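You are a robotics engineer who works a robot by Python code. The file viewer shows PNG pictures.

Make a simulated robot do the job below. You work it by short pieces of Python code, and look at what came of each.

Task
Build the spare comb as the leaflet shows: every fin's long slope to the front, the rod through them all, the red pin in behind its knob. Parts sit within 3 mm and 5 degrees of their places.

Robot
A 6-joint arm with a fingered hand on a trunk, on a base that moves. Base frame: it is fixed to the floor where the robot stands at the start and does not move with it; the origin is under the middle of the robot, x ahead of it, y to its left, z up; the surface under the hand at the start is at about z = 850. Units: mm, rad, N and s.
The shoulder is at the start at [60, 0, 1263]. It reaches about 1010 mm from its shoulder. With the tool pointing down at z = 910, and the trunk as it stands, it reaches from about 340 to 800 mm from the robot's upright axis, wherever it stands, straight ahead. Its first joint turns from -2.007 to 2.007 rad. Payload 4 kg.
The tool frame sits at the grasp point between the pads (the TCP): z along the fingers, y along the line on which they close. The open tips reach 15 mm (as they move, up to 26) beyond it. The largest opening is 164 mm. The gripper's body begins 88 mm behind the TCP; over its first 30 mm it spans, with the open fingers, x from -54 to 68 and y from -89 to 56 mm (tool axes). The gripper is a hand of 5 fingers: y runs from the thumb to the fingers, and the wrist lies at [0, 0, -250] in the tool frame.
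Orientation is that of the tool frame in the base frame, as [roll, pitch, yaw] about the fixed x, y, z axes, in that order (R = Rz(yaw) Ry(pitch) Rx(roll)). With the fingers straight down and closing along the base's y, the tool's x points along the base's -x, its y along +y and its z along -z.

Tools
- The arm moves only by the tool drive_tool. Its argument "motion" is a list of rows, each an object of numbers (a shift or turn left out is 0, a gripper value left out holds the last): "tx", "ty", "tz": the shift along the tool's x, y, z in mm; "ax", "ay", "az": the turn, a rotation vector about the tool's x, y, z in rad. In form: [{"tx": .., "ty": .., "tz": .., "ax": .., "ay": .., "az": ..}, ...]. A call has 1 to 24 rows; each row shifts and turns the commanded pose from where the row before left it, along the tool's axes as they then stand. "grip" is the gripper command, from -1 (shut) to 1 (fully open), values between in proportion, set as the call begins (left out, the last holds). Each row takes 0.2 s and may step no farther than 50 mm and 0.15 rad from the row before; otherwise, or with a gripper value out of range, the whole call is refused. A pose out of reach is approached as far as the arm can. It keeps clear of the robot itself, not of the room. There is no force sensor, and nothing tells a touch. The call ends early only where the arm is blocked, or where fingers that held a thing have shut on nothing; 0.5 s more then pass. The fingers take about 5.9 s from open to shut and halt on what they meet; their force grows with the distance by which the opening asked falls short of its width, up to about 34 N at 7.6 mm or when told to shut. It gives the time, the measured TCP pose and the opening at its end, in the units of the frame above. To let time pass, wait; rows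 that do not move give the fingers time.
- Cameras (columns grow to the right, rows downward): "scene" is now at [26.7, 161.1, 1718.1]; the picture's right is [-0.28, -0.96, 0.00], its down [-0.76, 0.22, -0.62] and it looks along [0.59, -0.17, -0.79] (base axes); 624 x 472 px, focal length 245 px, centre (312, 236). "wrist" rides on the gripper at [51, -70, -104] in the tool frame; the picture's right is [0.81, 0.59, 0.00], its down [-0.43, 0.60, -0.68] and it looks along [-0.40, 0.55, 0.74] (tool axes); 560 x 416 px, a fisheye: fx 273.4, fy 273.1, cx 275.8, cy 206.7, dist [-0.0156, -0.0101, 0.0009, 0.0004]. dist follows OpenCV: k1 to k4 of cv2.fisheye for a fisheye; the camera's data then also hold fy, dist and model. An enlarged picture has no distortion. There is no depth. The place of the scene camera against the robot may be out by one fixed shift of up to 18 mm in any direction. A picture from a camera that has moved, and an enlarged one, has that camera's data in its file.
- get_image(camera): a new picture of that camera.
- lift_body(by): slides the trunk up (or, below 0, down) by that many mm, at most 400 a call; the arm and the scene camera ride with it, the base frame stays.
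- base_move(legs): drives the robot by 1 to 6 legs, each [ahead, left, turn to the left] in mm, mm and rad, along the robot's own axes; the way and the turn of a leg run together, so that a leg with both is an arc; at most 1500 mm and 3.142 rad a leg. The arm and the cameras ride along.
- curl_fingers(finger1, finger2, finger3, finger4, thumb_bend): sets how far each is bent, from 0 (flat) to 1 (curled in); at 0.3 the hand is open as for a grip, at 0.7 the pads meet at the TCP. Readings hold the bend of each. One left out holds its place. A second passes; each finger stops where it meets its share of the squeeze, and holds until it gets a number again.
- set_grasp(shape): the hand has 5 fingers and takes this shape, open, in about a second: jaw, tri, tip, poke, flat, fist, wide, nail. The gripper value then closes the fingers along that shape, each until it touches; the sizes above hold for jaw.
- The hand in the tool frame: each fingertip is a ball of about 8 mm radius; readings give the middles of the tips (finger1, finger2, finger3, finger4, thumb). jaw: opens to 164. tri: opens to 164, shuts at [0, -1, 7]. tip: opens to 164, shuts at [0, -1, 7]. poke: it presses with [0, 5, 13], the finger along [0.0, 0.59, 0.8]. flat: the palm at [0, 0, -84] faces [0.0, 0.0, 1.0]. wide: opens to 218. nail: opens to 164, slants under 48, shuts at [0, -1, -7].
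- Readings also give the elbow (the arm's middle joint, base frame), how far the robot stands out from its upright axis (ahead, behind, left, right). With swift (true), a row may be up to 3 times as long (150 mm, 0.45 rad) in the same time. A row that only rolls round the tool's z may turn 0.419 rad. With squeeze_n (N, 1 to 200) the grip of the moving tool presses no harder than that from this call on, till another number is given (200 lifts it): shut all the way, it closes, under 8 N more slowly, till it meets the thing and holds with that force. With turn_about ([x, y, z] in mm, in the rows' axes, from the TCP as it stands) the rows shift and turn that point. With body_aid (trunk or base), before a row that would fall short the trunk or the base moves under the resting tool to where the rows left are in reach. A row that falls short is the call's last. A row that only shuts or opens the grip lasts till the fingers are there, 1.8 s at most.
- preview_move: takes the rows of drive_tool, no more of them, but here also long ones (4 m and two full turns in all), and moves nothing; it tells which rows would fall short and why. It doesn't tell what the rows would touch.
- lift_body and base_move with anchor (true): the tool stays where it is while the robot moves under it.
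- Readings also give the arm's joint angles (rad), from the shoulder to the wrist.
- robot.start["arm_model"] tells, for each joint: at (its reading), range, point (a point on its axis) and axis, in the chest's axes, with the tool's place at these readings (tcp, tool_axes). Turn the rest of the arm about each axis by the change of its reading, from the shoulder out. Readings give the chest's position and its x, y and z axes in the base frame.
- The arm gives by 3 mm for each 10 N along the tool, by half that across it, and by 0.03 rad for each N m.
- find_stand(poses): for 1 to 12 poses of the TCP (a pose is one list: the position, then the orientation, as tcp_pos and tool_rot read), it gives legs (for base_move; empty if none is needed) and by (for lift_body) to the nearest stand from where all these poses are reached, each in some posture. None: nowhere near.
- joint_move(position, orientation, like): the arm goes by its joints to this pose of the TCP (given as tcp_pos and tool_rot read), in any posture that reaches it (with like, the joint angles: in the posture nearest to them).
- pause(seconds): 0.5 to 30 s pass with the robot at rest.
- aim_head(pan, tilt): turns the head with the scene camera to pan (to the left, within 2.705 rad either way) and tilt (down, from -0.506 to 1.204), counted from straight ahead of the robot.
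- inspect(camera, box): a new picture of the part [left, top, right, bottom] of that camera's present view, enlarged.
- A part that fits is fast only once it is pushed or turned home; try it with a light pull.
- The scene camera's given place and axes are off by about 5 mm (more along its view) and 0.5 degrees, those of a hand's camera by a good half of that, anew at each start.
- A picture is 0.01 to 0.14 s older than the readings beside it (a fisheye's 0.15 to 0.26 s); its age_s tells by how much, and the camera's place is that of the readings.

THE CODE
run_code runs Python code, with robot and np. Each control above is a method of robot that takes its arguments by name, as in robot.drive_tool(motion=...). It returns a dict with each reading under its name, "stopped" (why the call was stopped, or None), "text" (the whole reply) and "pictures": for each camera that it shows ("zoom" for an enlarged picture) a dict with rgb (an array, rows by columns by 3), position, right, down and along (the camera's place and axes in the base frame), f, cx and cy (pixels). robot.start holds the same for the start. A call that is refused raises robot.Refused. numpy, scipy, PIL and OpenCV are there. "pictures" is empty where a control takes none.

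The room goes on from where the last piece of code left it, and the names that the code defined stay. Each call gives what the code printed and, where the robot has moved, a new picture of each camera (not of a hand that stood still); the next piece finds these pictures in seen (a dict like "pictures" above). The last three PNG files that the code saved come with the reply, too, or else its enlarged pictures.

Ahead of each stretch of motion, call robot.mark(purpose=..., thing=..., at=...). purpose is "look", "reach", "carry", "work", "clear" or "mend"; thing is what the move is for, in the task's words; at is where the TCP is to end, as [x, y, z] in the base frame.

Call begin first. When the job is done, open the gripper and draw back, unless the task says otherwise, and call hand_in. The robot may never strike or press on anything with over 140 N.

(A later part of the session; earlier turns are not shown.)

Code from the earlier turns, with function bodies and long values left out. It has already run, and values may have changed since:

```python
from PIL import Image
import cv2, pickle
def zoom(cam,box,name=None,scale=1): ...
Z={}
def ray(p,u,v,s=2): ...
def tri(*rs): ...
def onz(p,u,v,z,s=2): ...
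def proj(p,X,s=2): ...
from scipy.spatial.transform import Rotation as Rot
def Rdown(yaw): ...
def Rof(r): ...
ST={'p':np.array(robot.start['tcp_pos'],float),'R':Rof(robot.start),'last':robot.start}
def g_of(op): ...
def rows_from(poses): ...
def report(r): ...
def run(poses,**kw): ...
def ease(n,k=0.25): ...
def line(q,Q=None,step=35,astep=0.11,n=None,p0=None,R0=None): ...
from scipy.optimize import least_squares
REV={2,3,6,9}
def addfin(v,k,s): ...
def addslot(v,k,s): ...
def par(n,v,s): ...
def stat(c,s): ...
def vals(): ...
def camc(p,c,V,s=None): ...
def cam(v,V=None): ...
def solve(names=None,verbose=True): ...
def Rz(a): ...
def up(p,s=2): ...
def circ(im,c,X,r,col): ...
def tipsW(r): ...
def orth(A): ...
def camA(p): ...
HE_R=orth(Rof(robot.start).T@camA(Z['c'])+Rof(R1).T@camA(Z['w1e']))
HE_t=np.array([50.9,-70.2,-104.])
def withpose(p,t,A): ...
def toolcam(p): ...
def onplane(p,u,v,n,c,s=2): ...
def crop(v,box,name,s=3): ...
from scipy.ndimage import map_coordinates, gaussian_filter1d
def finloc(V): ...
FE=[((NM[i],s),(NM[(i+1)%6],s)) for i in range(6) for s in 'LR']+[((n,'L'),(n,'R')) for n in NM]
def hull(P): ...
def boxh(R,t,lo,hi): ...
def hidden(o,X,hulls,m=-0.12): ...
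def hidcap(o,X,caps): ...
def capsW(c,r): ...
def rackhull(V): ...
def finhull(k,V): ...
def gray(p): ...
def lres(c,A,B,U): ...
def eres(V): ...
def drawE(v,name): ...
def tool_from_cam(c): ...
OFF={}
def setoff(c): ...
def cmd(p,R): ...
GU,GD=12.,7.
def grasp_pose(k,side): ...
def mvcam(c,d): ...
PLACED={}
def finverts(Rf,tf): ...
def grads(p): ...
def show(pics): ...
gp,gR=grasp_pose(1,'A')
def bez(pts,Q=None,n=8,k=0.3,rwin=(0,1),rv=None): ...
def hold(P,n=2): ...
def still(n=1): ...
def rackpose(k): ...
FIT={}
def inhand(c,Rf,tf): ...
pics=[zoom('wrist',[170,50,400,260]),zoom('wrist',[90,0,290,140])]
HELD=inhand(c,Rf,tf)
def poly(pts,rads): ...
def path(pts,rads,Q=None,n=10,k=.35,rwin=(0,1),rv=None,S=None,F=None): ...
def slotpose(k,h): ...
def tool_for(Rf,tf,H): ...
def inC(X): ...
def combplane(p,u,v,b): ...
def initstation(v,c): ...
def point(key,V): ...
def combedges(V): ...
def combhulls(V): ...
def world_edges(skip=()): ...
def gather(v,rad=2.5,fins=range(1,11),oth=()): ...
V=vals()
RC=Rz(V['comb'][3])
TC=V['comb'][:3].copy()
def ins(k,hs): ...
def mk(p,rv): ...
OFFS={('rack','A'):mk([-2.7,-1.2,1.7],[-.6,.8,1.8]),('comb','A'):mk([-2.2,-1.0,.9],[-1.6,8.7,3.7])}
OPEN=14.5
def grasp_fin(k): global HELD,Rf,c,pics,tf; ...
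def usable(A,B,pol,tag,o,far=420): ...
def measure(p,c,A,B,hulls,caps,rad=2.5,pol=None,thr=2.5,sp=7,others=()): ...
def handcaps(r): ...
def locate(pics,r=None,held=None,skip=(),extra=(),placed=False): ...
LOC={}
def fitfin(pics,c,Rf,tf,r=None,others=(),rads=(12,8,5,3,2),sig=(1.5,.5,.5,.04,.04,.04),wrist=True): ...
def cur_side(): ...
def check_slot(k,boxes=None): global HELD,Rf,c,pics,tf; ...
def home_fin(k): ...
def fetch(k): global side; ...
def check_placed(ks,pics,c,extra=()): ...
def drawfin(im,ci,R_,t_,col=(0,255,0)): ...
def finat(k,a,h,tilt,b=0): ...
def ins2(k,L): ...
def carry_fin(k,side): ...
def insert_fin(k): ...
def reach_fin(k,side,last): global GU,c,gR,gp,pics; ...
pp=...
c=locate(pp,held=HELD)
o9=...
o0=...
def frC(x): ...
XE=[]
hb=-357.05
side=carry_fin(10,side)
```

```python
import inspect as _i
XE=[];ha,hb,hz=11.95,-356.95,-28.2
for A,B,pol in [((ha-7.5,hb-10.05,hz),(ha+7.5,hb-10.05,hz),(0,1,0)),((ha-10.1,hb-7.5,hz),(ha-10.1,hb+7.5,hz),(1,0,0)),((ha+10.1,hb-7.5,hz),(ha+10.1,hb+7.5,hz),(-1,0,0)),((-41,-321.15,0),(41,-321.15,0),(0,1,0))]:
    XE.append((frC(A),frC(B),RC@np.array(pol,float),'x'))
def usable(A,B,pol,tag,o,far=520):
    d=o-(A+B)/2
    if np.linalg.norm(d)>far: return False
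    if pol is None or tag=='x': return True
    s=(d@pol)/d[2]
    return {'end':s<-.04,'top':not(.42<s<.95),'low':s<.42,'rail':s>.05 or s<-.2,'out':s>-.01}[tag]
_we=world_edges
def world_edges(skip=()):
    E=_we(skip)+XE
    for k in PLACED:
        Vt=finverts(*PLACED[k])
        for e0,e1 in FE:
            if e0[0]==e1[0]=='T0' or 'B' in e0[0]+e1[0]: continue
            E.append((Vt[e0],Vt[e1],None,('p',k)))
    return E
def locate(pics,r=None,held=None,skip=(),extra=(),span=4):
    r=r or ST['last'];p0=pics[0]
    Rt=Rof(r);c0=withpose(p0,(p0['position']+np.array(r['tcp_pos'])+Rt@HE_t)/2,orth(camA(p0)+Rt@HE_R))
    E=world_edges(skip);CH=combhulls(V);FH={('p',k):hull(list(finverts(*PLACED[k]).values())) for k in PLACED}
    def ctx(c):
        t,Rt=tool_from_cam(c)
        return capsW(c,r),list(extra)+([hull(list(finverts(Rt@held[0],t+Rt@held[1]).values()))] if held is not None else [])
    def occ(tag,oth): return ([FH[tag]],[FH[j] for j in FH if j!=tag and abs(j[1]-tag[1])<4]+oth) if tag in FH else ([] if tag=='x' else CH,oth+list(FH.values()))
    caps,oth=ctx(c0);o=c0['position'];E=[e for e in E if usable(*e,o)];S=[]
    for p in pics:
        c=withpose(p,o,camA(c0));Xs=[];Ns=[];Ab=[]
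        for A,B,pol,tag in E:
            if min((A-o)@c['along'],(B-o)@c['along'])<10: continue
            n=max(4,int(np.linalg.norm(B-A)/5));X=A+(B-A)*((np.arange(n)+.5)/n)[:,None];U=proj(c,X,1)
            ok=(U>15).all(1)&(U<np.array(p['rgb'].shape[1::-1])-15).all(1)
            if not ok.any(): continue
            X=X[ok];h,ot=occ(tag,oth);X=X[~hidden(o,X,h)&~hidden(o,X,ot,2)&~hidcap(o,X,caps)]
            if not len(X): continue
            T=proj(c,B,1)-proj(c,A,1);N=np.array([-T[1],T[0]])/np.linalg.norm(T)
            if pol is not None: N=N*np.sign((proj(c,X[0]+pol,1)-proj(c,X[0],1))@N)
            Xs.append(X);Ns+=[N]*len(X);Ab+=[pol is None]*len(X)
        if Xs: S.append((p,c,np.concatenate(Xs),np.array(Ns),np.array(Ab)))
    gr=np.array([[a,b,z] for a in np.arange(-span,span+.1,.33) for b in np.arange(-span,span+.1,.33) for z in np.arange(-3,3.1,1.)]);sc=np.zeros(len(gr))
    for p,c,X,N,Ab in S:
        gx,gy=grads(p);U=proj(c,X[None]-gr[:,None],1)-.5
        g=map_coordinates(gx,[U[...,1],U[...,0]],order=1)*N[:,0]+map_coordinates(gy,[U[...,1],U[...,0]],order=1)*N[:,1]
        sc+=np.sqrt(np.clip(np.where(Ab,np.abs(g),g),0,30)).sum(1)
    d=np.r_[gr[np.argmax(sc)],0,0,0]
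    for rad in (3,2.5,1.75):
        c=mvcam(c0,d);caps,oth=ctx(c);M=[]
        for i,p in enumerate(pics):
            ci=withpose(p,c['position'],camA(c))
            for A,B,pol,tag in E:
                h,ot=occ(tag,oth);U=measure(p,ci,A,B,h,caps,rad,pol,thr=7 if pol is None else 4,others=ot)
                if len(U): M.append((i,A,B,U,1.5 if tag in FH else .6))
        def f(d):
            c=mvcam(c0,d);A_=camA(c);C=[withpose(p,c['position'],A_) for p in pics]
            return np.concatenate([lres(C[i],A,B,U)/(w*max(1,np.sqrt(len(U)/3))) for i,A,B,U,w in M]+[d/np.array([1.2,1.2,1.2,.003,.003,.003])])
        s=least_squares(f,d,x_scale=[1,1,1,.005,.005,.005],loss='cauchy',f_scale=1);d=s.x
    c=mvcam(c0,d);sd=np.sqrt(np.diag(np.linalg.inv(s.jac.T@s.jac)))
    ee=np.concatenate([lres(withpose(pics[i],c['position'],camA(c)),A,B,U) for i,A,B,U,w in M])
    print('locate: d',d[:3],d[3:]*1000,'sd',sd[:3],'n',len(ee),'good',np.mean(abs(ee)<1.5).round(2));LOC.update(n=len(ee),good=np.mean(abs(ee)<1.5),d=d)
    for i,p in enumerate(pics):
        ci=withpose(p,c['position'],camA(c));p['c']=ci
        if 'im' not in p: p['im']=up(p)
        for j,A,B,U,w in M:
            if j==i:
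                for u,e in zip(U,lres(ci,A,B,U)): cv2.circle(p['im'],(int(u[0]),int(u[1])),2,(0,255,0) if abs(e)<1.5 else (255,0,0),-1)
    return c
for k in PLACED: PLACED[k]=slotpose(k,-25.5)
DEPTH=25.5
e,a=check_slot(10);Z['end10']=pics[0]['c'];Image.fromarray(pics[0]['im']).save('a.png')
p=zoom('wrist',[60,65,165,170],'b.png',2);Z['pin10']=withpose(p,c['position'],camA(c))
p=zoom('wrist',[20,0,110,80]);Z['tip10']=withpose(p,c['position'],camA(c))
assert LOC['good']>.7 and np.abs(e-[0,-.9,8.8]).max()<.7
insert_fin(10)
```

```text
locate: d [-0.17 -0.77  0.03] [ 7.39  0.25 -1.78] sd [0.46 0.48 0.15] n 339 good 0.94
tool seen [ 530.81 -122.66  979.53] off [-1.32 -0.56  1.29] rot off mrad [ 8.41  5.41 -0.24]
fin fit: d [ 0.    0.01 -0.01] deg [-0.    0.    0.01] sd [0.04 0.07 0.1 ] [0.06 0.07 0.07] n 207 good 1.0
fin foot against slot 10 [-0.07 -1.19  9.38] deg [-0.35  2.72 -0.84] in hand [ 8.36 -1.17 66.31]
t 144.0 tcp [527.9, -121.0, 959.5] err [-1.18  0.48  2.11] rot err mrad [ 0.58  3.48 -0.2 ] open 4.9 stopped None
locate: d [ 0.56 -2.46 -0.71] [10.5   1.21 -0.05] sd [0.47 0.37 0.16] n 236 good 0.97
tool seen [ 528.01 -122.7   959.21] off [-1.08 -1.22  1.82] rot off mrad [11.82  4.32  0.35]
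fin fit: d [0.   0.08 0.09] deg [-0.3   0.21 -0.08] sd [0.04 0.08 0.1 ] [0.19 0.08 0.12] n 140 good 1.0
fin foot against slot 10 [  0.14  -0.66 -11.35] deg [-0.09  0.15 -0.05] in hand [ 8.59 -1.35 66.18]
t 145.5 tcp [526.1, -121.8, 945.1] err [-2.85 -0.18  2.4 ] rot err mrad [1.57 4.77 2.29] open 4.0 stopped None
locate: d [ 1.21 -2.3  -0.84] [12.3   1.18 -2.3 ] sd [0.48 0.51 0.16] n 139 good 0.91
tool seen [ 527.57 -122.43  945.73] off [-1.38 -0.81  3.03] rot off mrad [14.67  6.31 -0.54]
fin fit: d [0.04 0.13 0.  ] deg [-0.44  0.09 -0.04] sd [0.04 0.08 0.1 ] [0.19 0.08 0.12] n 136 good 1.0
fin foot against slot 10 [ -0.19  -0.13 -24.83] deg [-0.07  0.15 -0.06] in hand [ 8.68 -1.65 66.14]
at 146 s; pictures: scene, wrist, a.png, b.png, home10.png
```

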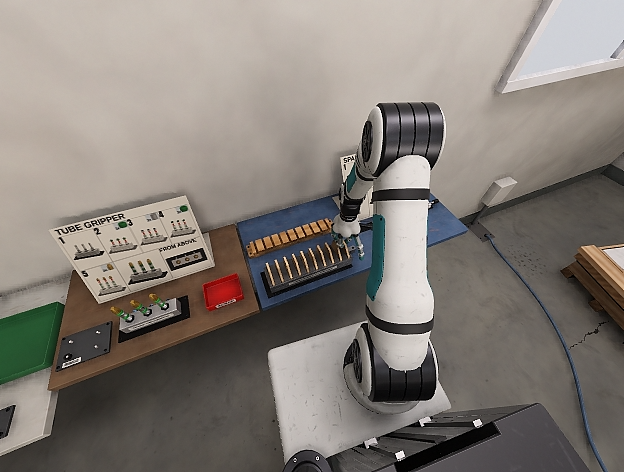

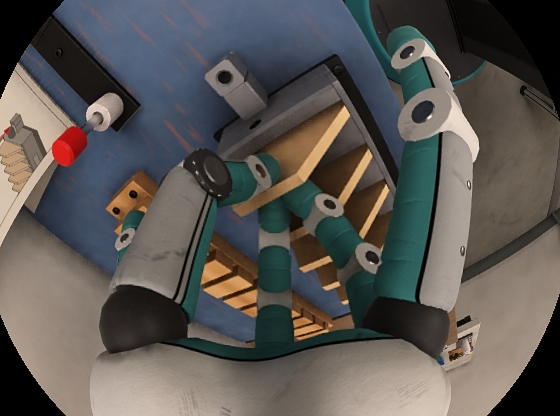

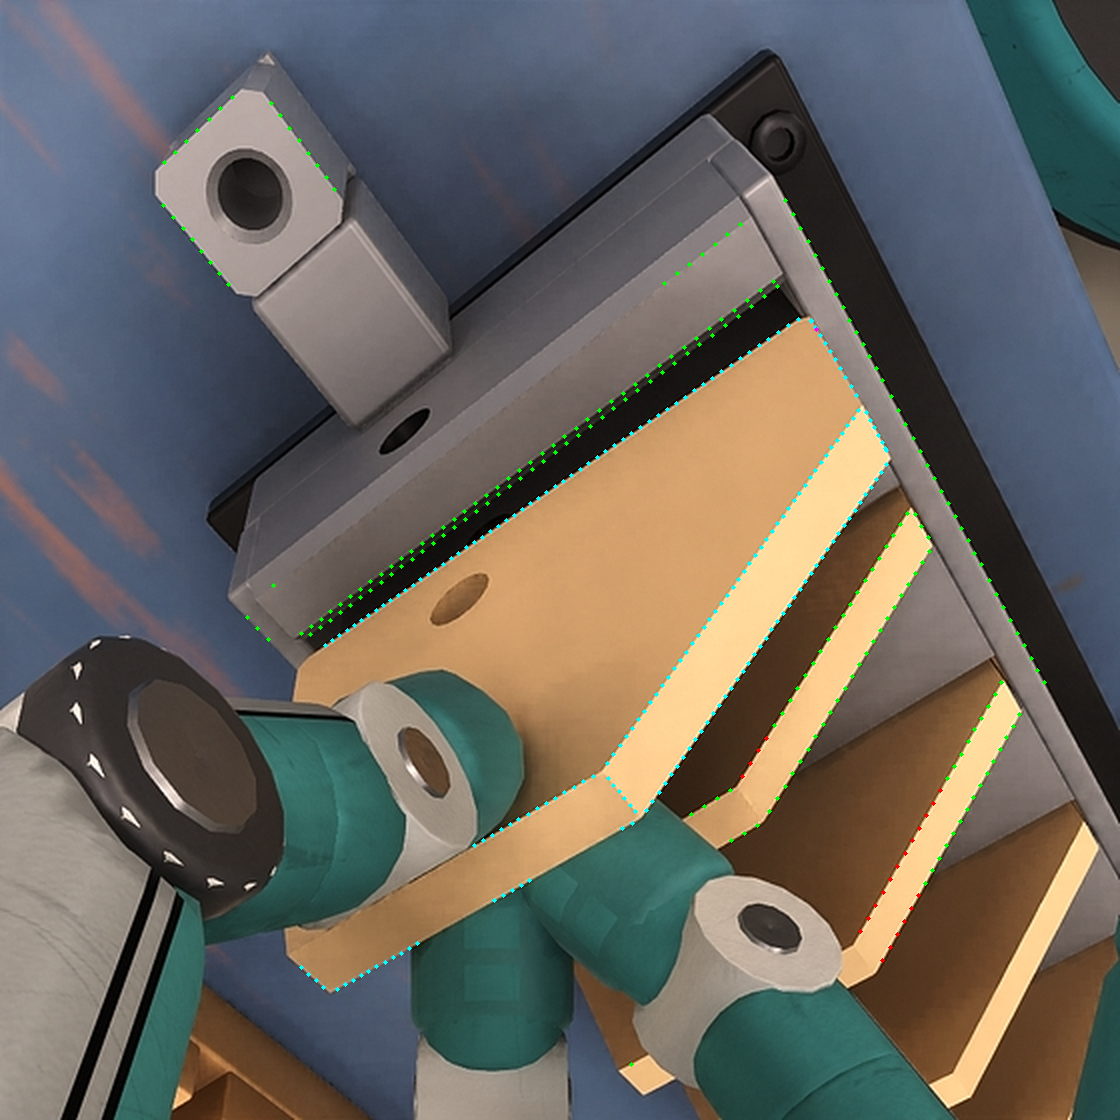

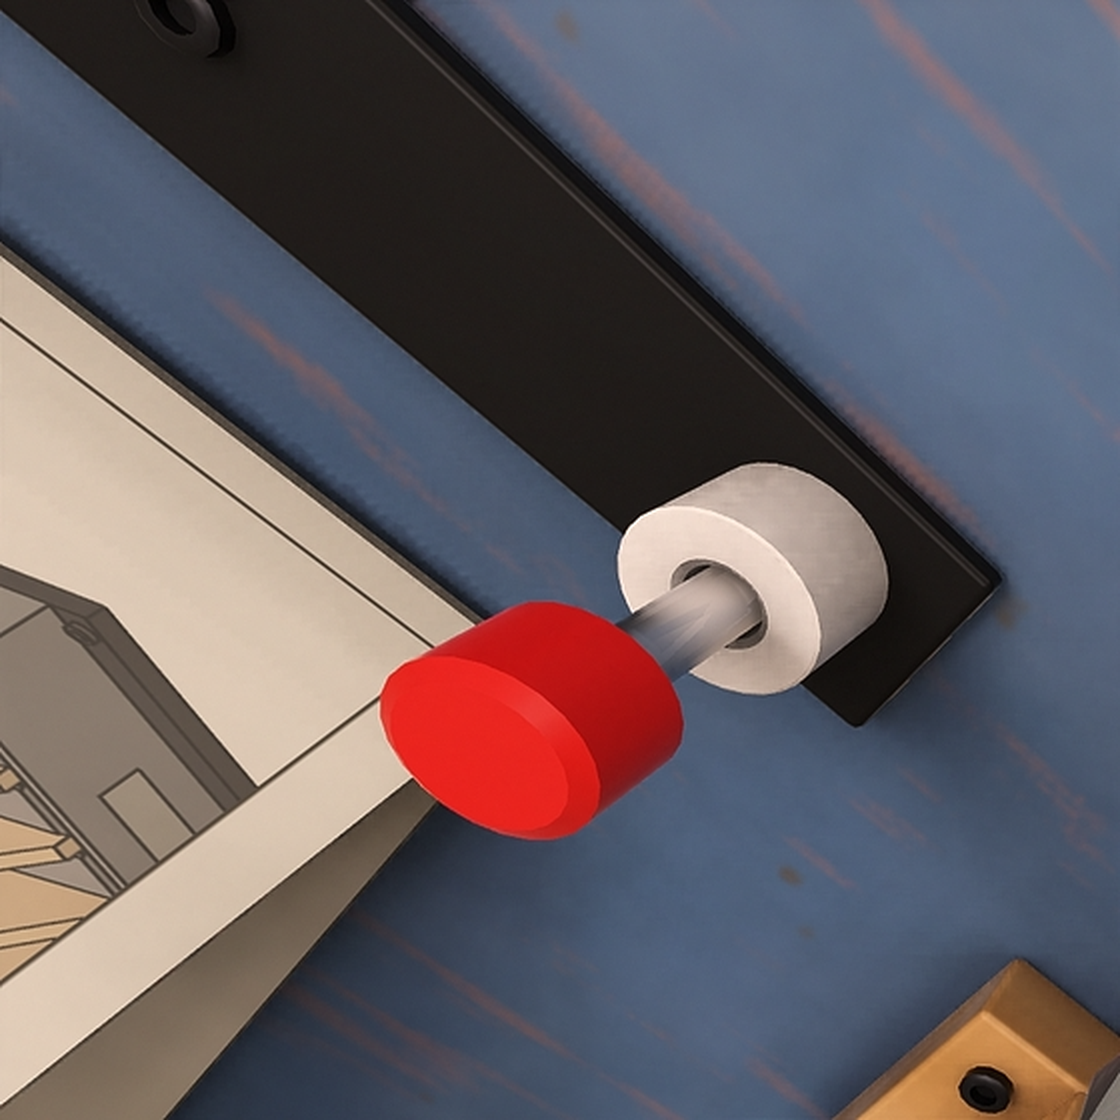

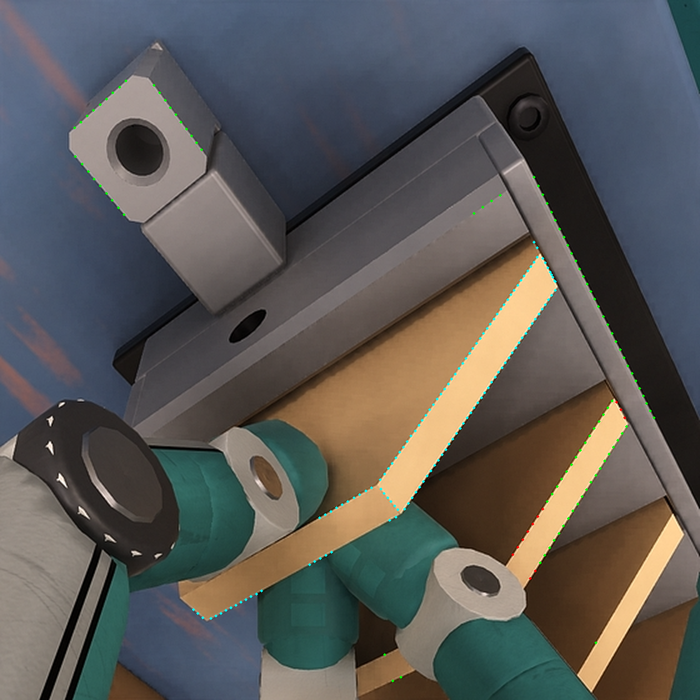

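```python
def strip(c,A,B,half=9,res=.1,n=200):
    # picture resampled along 3D segment A-B; across = mm perpendicular to the sight line
    A,B=np.array(A,float),np.array(B,float);d=(B-A)/np.linalg.norm(B-A);N=np.cross(d,A-c['position']);N/=np.linalg.norm(N)
    s=np.linspace(0,1,n);w=np.arange(-half,half+1e-6,res)
    U=proj(c,A+(B-A)*s[None,:,None]+w[:,None,None]*N,1)-.5
    return np.stack([map_coordinates(c['rgb'][...,j].astype(float),[U[...,1],U[...,0]],order=3) for j in range(3)],-1).clip(0,255),w,N
ims=[]
for cc in [cam('i'),cam('rod1'),cam('leaf'),Z['pin9'],Z['tip10']]:
    S,w,N=strip(cc,frC([102.5,-490,-28.7]),frC([102.5,-890,-28.7]),15,1/6,1200);print(RC.T@N);S=S.astype(np.uint8).copy()
    S[90,::6]=(255,0,0);S[:6,::30]=(255,255,0);S[:14,::150]=(255,255,0);ims.append(S)
Image.fromarray(np.concatenate(ims)).save('a.png')
def Rtool(yaw,tilt_b=0,tilt_a=0): return RC@Rot.from_euler('x',tilt_a,degrees=True).as_matrix()@Rot.from_euler('y',tilt_b,degrees=True).as_matrix()@Rdown(np.radians(yaw))
for tl in (0,-15,-20,-25):
    Q=Rtool(90,tl);q=frC([102.3,-731,-28.7])-Q@np.array([0,-1.2,7])
    P=[(ST['p']+[0,0,60],ST['R']),(frC([20,-450,100]),Rtool(-90)),(frC([40,-600,100]),Rtool(-180)),(q+[0,0,40],Q),(q,Q)]
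    wr=q-Q[:,2]*250
    print(tl,np.linalg.norm(wr-[61,0,1262]),robot.preview_move(motion=rows_from(P))['text'])
```

```text
[0.89 0.   0.45]
[0.83 0.   0.56]
[0.83 0.   0.56]
[0.83 0.   0.56]
[0.84 0.   0.54]
0 816.4226678255031 would fall short: row 4, 5 (row 4: joint 5 at its end (1 is at the shoulder); short by 56.0 mm and 0.524 rad; no clear posture reaches the last pose from here; it does with the base 71.0 mm ahead and -71.0 to the left and the trunk moved by -150.0; it does with the tool turned by [-0.332, -0.401, 0.0] rad about the base axes; with body_aid the robot looks for a place from which the rows are in reach)
fingertips at the last pose, as now bent (base frame): [[702.0, -619.0, 879.0], [656.0, -539.0, 877.0], [655.0, -528.0, 877.0], [683.0, -442.0, 879.0], [673.0, -532.0, 878.0]]
-15 775.4657844893769 would fall short: row 4, 5 (row 4: the arm is stretched; short by 14.0 mm and 0.122 rad; the last pose is in reach with the trunk moved by -150.0 mm; with body_aid the robot looks for a place from which the rows are in reach)
fingertips at the last pose, as now bent (base frame): [[701.0, -619.0, 886.0], [657.0, -539.0, 875.0], [655.0, -528.0, 875.0], [681.0, -442.0, 886.0], [672.0, -532.0, 880.0]]
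-20 763.8329634400171 every row is in reach
fingertips at the last pose, as now bent (base frame): [[700.0, -619.0, 888.0], [657.0, -539.0, 874.0], [656.0, -528.0, 874.0], [680.0, -442.0, 888.0], [672.0, -532.0, 881.0]]
-25 753.4503363981555 every row is in reach
fingertips at the last pose, as now bent (base frame): [[699.0, -619.0, 891.0], [657.0, -539.0, 873.0], [656.0, -528.0, 873.0], [679.0, -442.0, 890.0], [672.0, -532.0, 881.0]]
at 146 s; pictures: scene, wrist, a.png
```

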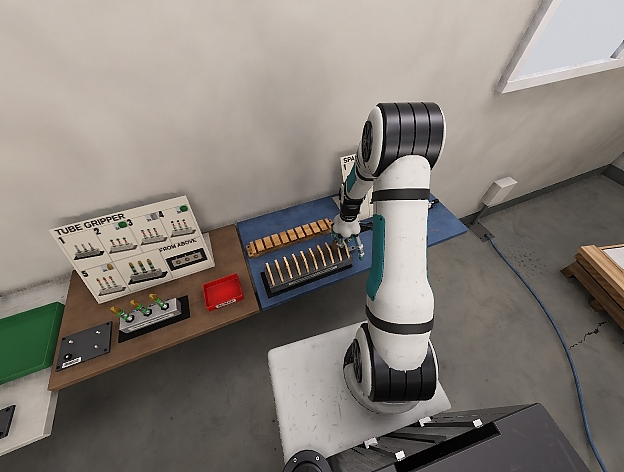

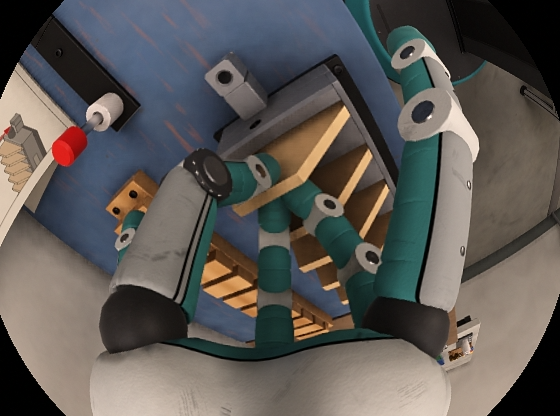

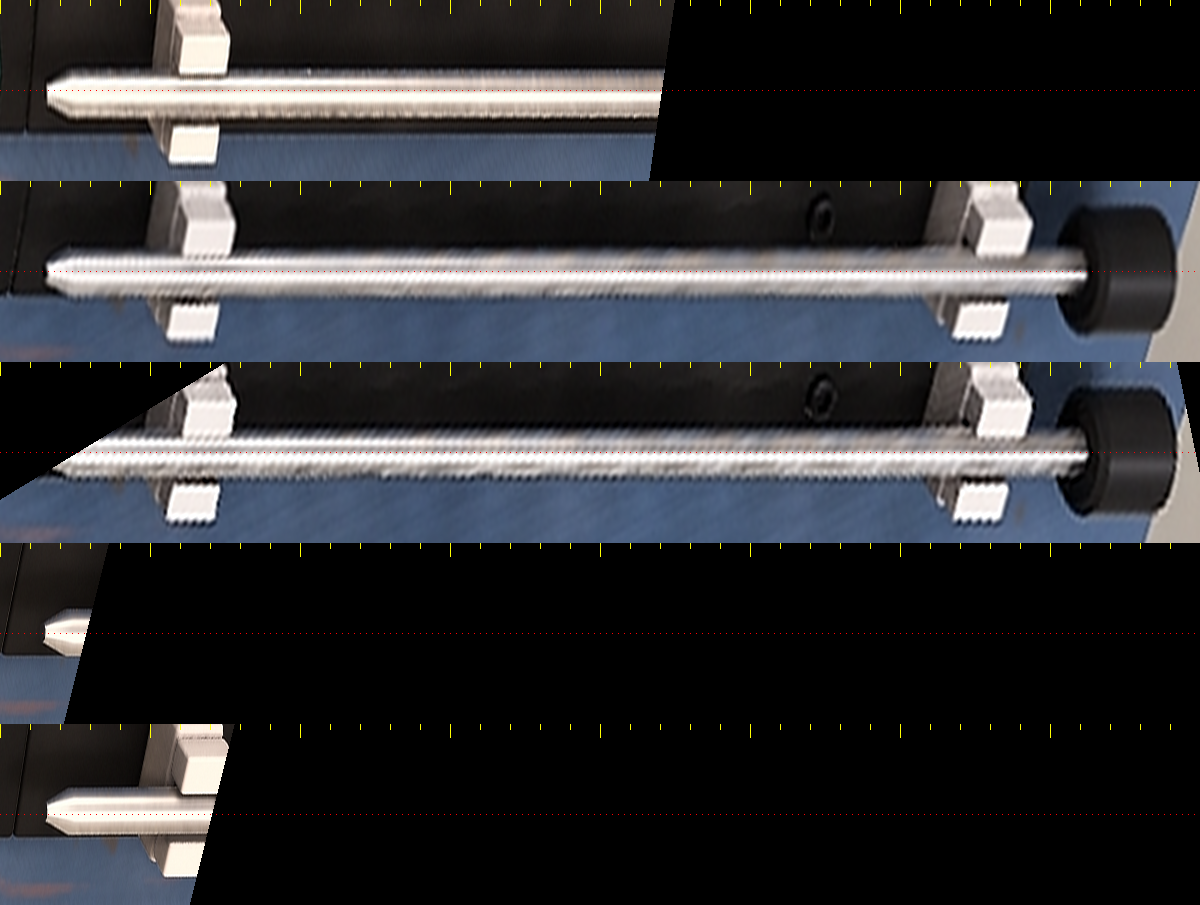

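```python
OFF.update(mk([-1.3,.3,1.0],[0,2,2]))
SG=215.
RODC=np.array([102.7,-506-SG,-28.6])
gR=Rtool(90,-25);gp=frC(RODC)-gR@np.array([0,-1.2,7])
q,Q=cmd(gp-gR[:,2]*32,gR);p=ST['p'].copy()
pts=[p+[0,0,70],frC([25,-520,115]),q-gR[:,2]*85,q];rads=[(40,50),(70,70),(60,55)]
_,L=poly([p]+pts,rads);L=L[-1]
ds=np.r_[10,20,np.ones(31)*(L-30-46)/31,14,12,10,7,3];S=np.cumsum(ds)/ds.sum()
w=np.r_[0,0,.07,.12,np.ones(30)*.145,.12,.06,0,0];F=np.cumsum(w)/w.sum()
P=hold(path(pts,rads,Q,rv=[0,0,-1.5*np.pi],S=S,F=F))
print(len(P),max(np.linalg.norm([r_['ax'],r_['ay'],r_['az']]) for r_ in rows_from(P)))
def leafclear(P,pts=((113,-37,-11),(-113,-37,-11),(65,-90,-100),(0,-62,-41))):
    m=1e9
    for q_,Q_ in P:
        for x in pts:
            X=inC(q_+Q_@np.array(x,float))
            if X[1]<-405: m=min(m,((152+.56*(X[2]+55))-X[0])*.87-10)
    return m
print('leaflet clearance',leafclear(P),leafclear([(gp,gR)]))
t=robot.preview_move(motion=rows_from(P[1::2]))['text'];print(t)
assert t.startswith('every') and max(np.linalg.norm([r_['ax'],r_['ay'],r_['az']]) for r_ in rows_from(P))<.15 and leafclear(P)>15
robot.mark(purpose='clear',thing='fin 10',at=(ST['p']+OFF['p']).tolist())
run(still(1),grip=g_of(OPEN))
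robot.mark(purpose='reach',thing='rod',at=gp.tolist())
r=run(P[:24]);r=run(P[24:],grip=g_of(22));print(r['text'])
RR0=r
Z['r0a']=zoom('wrist',[170,40,410,260],'a.png',2);Z['r0b']=zoom('wrist',[0,170,180,350],'b.png',2);Z['r0c']=zoom('wrist',[340,0,540,170],'c.png',2)
```

```text
40 0.14561610117247395
leaflet clearance 63.6389591154727 39.462582705910876
every row is in reach
fingertips at the last pose, as now bent (base frame): [[686.0, -611.0, 919.0], [644.0, -531.0, 901.0], [643.0, -520.0, 901.0], [667.0, -434.0, 919.0], [659.0, -524.0, 909.0]]
t 147.0 tcp [527.0, -122.8, 943.8] err [-1.95 -1.18  1.1 ] rot err mrad [3.56 5.01 2.26] open 14.7 stopped None
t 152.8 tcp [586.9, -421.3, 1004.8] err [-0.75  0.09  0.01] rot err mrad [4.8  1.69 0.42] open 13.8 stopped None
t 156.8 tcp [647.8, -523.1, 910.6] err [-1.61  2.82  0.82] rot err mrad [ 3.9   3.17 -0.13] open 21.2 stopped None
time: 156.8
tcp_pos: [647.8, -523.1, 910.6]
tool_rot: [-2.706, 0.004, -1.463]
opening: 21.2
shape: tri
bend: [0.0, 0.65, 0.65, 0.0, 0.65]
fingertips: [[113.7, -36.8, -10.8], [11.5, 15.3, 7.7], [-10.1, 15.0, 7.6], [-111.3, -36.2, -8.7], [0.0, -19.4, 6.7]]
joint angles: [0.838, 1.328, 0.0, 0.773, 0.482, 0.84, 1.908]
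elbow: [292.1, -261.4, 1310.1]
joints allow a turn about the tool's z of: [1.047, -4.887]
trunk travel left (down, up): [-791.0, 199.0]
robot x, y, heading: [-2.7, 2.2, -0.001]
stands out: [700.0, 308.0, 308.0, 647.0]
chest position: [1.6, -3.2, 1262.3]
chest axes: [[1.0, 0.0, -0.0017], [0.0, 1.0, 0.0013], [0.0017, -0.0013, 1.0]]
head pan, tilt: [-0.286, 0.906]
at 157 s; pictures: scene, wrist, a.png, b.png, c.png
```

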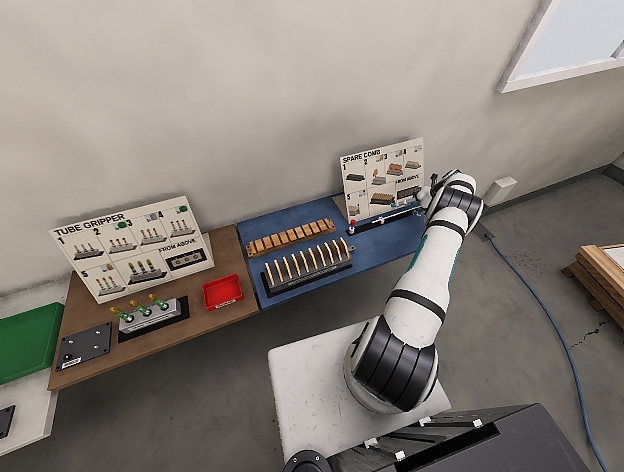

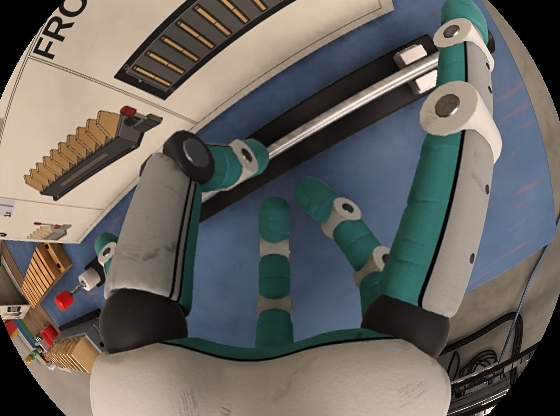

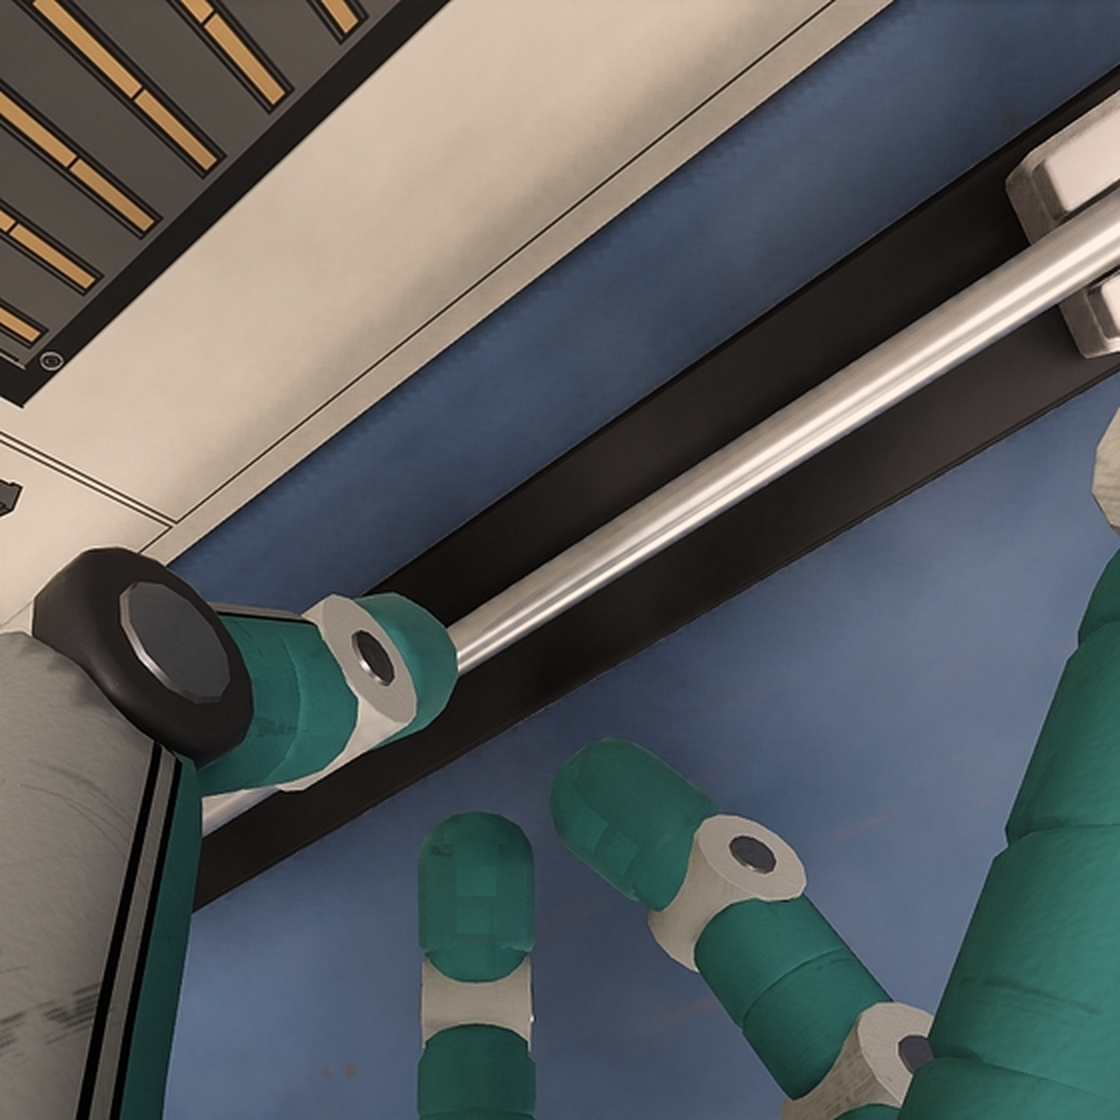

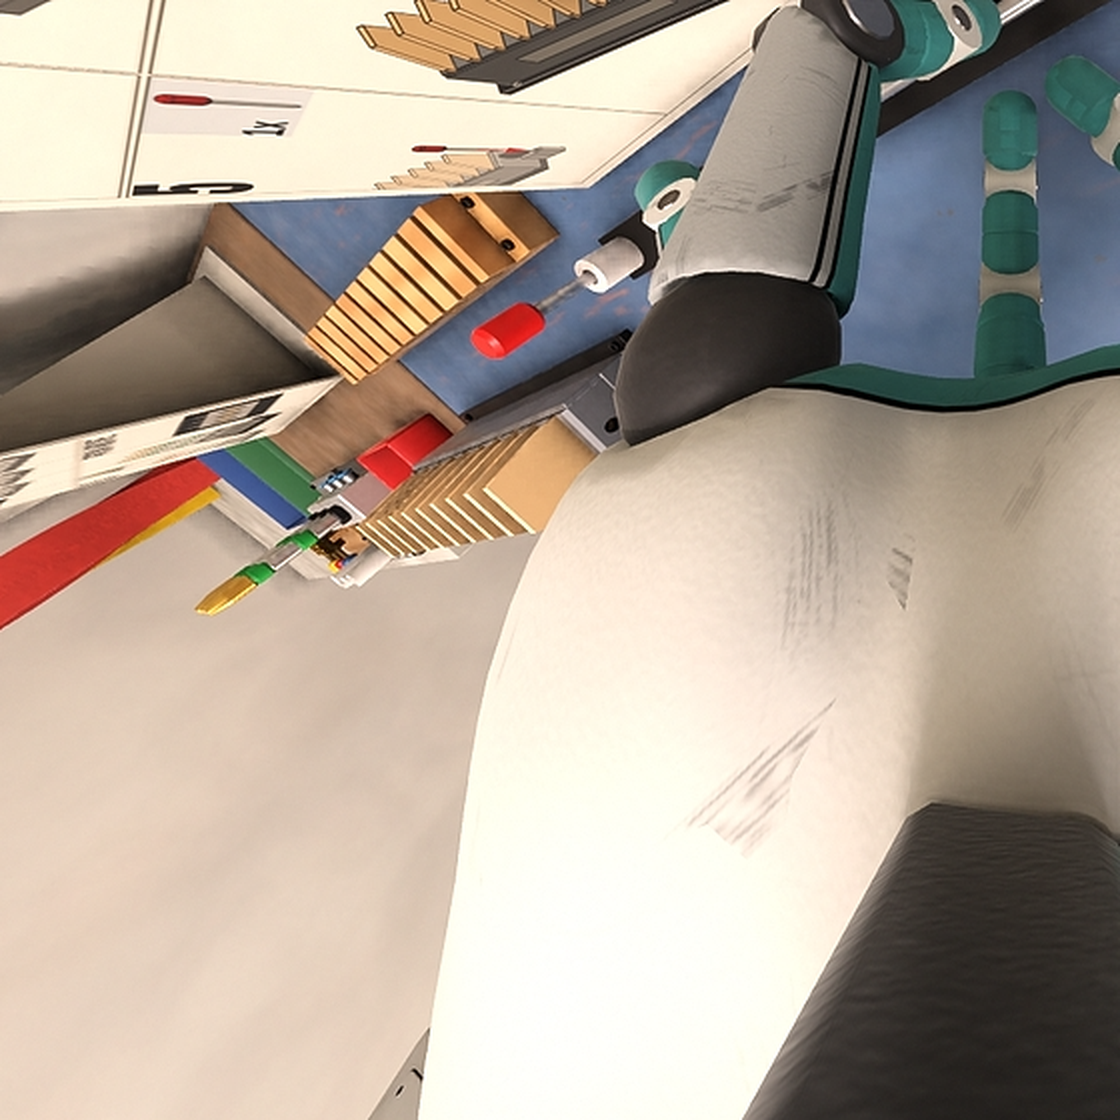

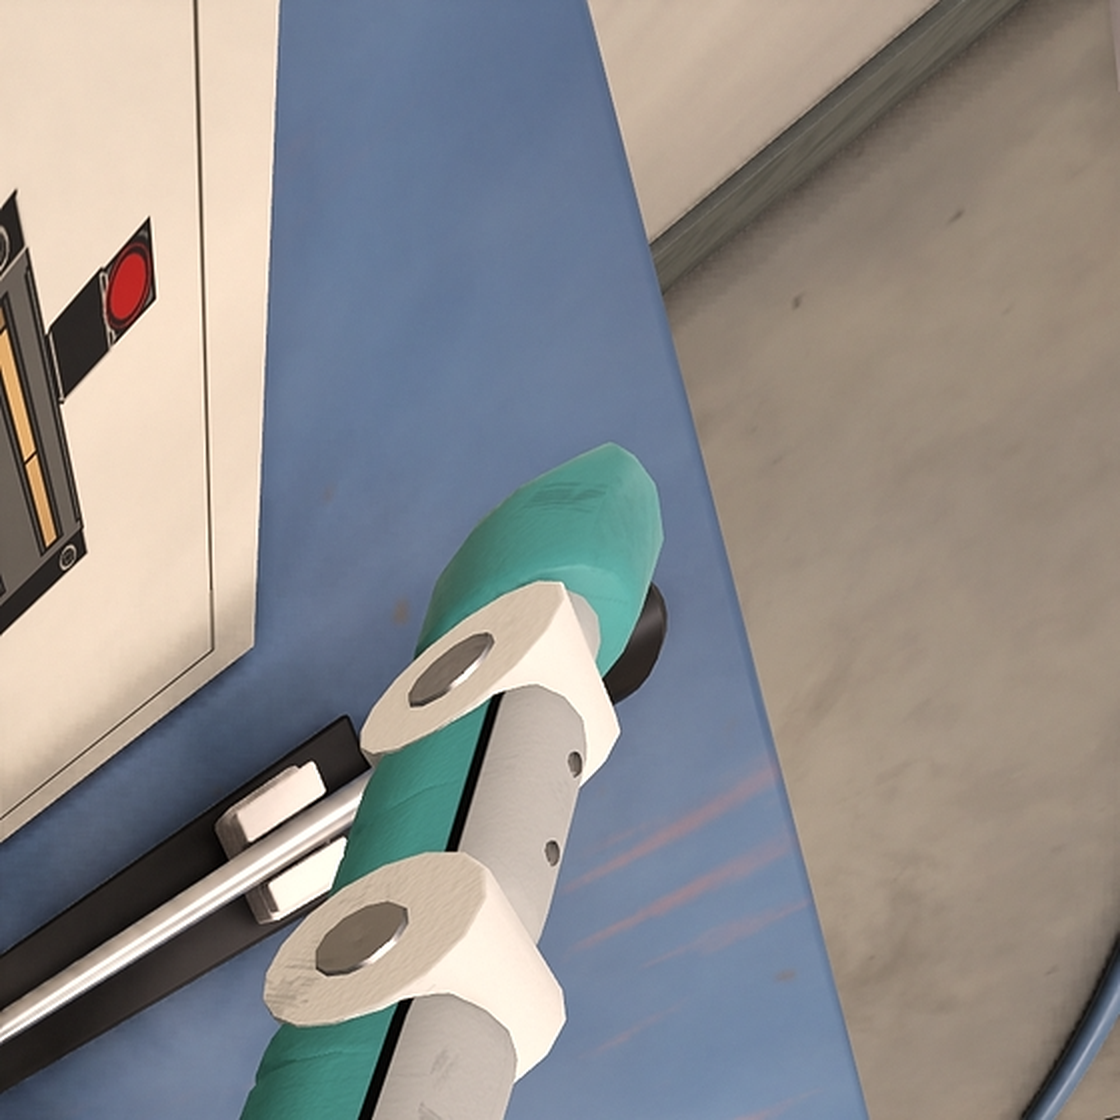

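```python
def cyl_edges(c,A,B,rad):
    d=(B-A)/np.linalg.norm(B-A);v=c['position']-A;v=v-d*(v@d);D=np.linalg.norm(v);v/=D;N=np.cross(d,v)
    return [(A+o,B+o,-s*N) for s in (1,-1) for o in [rad*(v*rad/D+s*N*np.sqrt(1-(rad/D)**2))]]
def fitcyl(cams,A,B,rad,caps=None,others=(),rads=(10,5,3,2),sig=(3,3,3,3),polar=True,free_r=False,thr=4):
    A,B=np.array(A,float),np.array(B,float);d=(B-A)/np.linalg.norm(B-A);e1=np.cross(d,[0,0,1.] if abs(d[2])<.7 else [1.,0,0]);e1/=np.linalg.norm(e1);e2=np.cross(d,e1)
    def ends(x): return A+x[0]*e1+x[1]*e2,B+x[2]*e1+x[3]*e2,rad+x[4]
    x=np.zeros(5);sg=np.r_[sig,1 if free_r else 1e-3]
    for rr in rads:
        M=[]
        for i,c in enumerate(cams):
            for j,(a,b,pol) in enumerate(cyl_edges(c,*ends(x))):
                for s in range(6):
                    U=measure(c,c,a+(b-a)*s/6,a+(b-a)*(s+1)/6,[],caps[i] if caps else [],rr,pol if polar else None,thr=thr,others=others,sp=5)
                    if len(U): M.append((i,j,U))
        def f(x):
            E=[cyl_edges(c,*ends(x)) for c in cams]
            return np.concatenate([lres(cams[i],E[i][j][0],E[i][j][1],U)/(max(.7,rr/3)*max(1,np.sqrt(len(U)/3))) for i,j,U in M]+[x/sg])
        s_=least_squares(f,x,loss='cauchy');x=s_.x
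    E=[cyl_edges(c,*ends(x)) for c in cams];n=g=0
    for i,j,U in M:
        c=cams[i]
        if 'im' not in c: c['im']=up(c)
        for u,e in zip(U,lres(c,E[i][j][0],E[i][j][1],U)):
            cv2.circle(c['im'],(int(u[0]),int(u[1])),1,(0,255,255) if abs(e)<1.5 else (255,0,255),-1);n+=1;g+=abs(e)<1.5
    print('cyl n',n,'good',round(g/max(n,1),2),'r',round(rad+x[4],2),'sd',np.sqrt(np.diag(np.linalg.inv(s_.jac.T@s_.jac))))
    return ends(x)[:2]
ct=[toolcam(Z['r0a']),toolcam(Z['r0c'])];cp=handcaps(RR0)
A,B=fitcyl(ct,[-50,-1.2,39],[85,-1.2,39],4.0,[cp,cp]);print('rod in tool',A,B,'at 0',A+(B-A)*50/135)
def readcam(p,r):
    Rt=Rof(r);return withpose(p,(p['position']+np.array(r['tcp_pos'])+Rt@HE_t)/2,orth(camA(p)+Rt@HE_R))
t,Rt=tool_from_cam(readcam(Z['r0a'],RR0));print('in comb axes',inC(t+Rt@A),inC(t+Rt@B),'off',t-ST['p'])
Image.fromarray(ct[0]['im']).save('a.png')
def scam(p): return camc(p,'scene',V,0)
p=zoom('scene',[255,228,362,300]);cs=scam(p);im=up(p)
for k in PLACED: drawfin(im,cs,*PLACED[k])
Image.fromarray(im).save('b.png')
Z['spin']=scam(zoom('scene',[325,212,375,262],'c.png',2))
```

```text
cyl n 160 good 1.0 r 4.0 sd [1.26 2.66 0.79 1.67 0.  ]
rod in tool [-50.    10.59  66.24] [85.    7.02 58.47] at 0 [ 0.    9.27 63.36]
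in comb axes [ 103.51 -668.88  -58.18] [ 103.23 -803.92  -50.35] off [-1.48  2.1   0.86]
at 157 s; pictures: a.png, b.png, c.png
```

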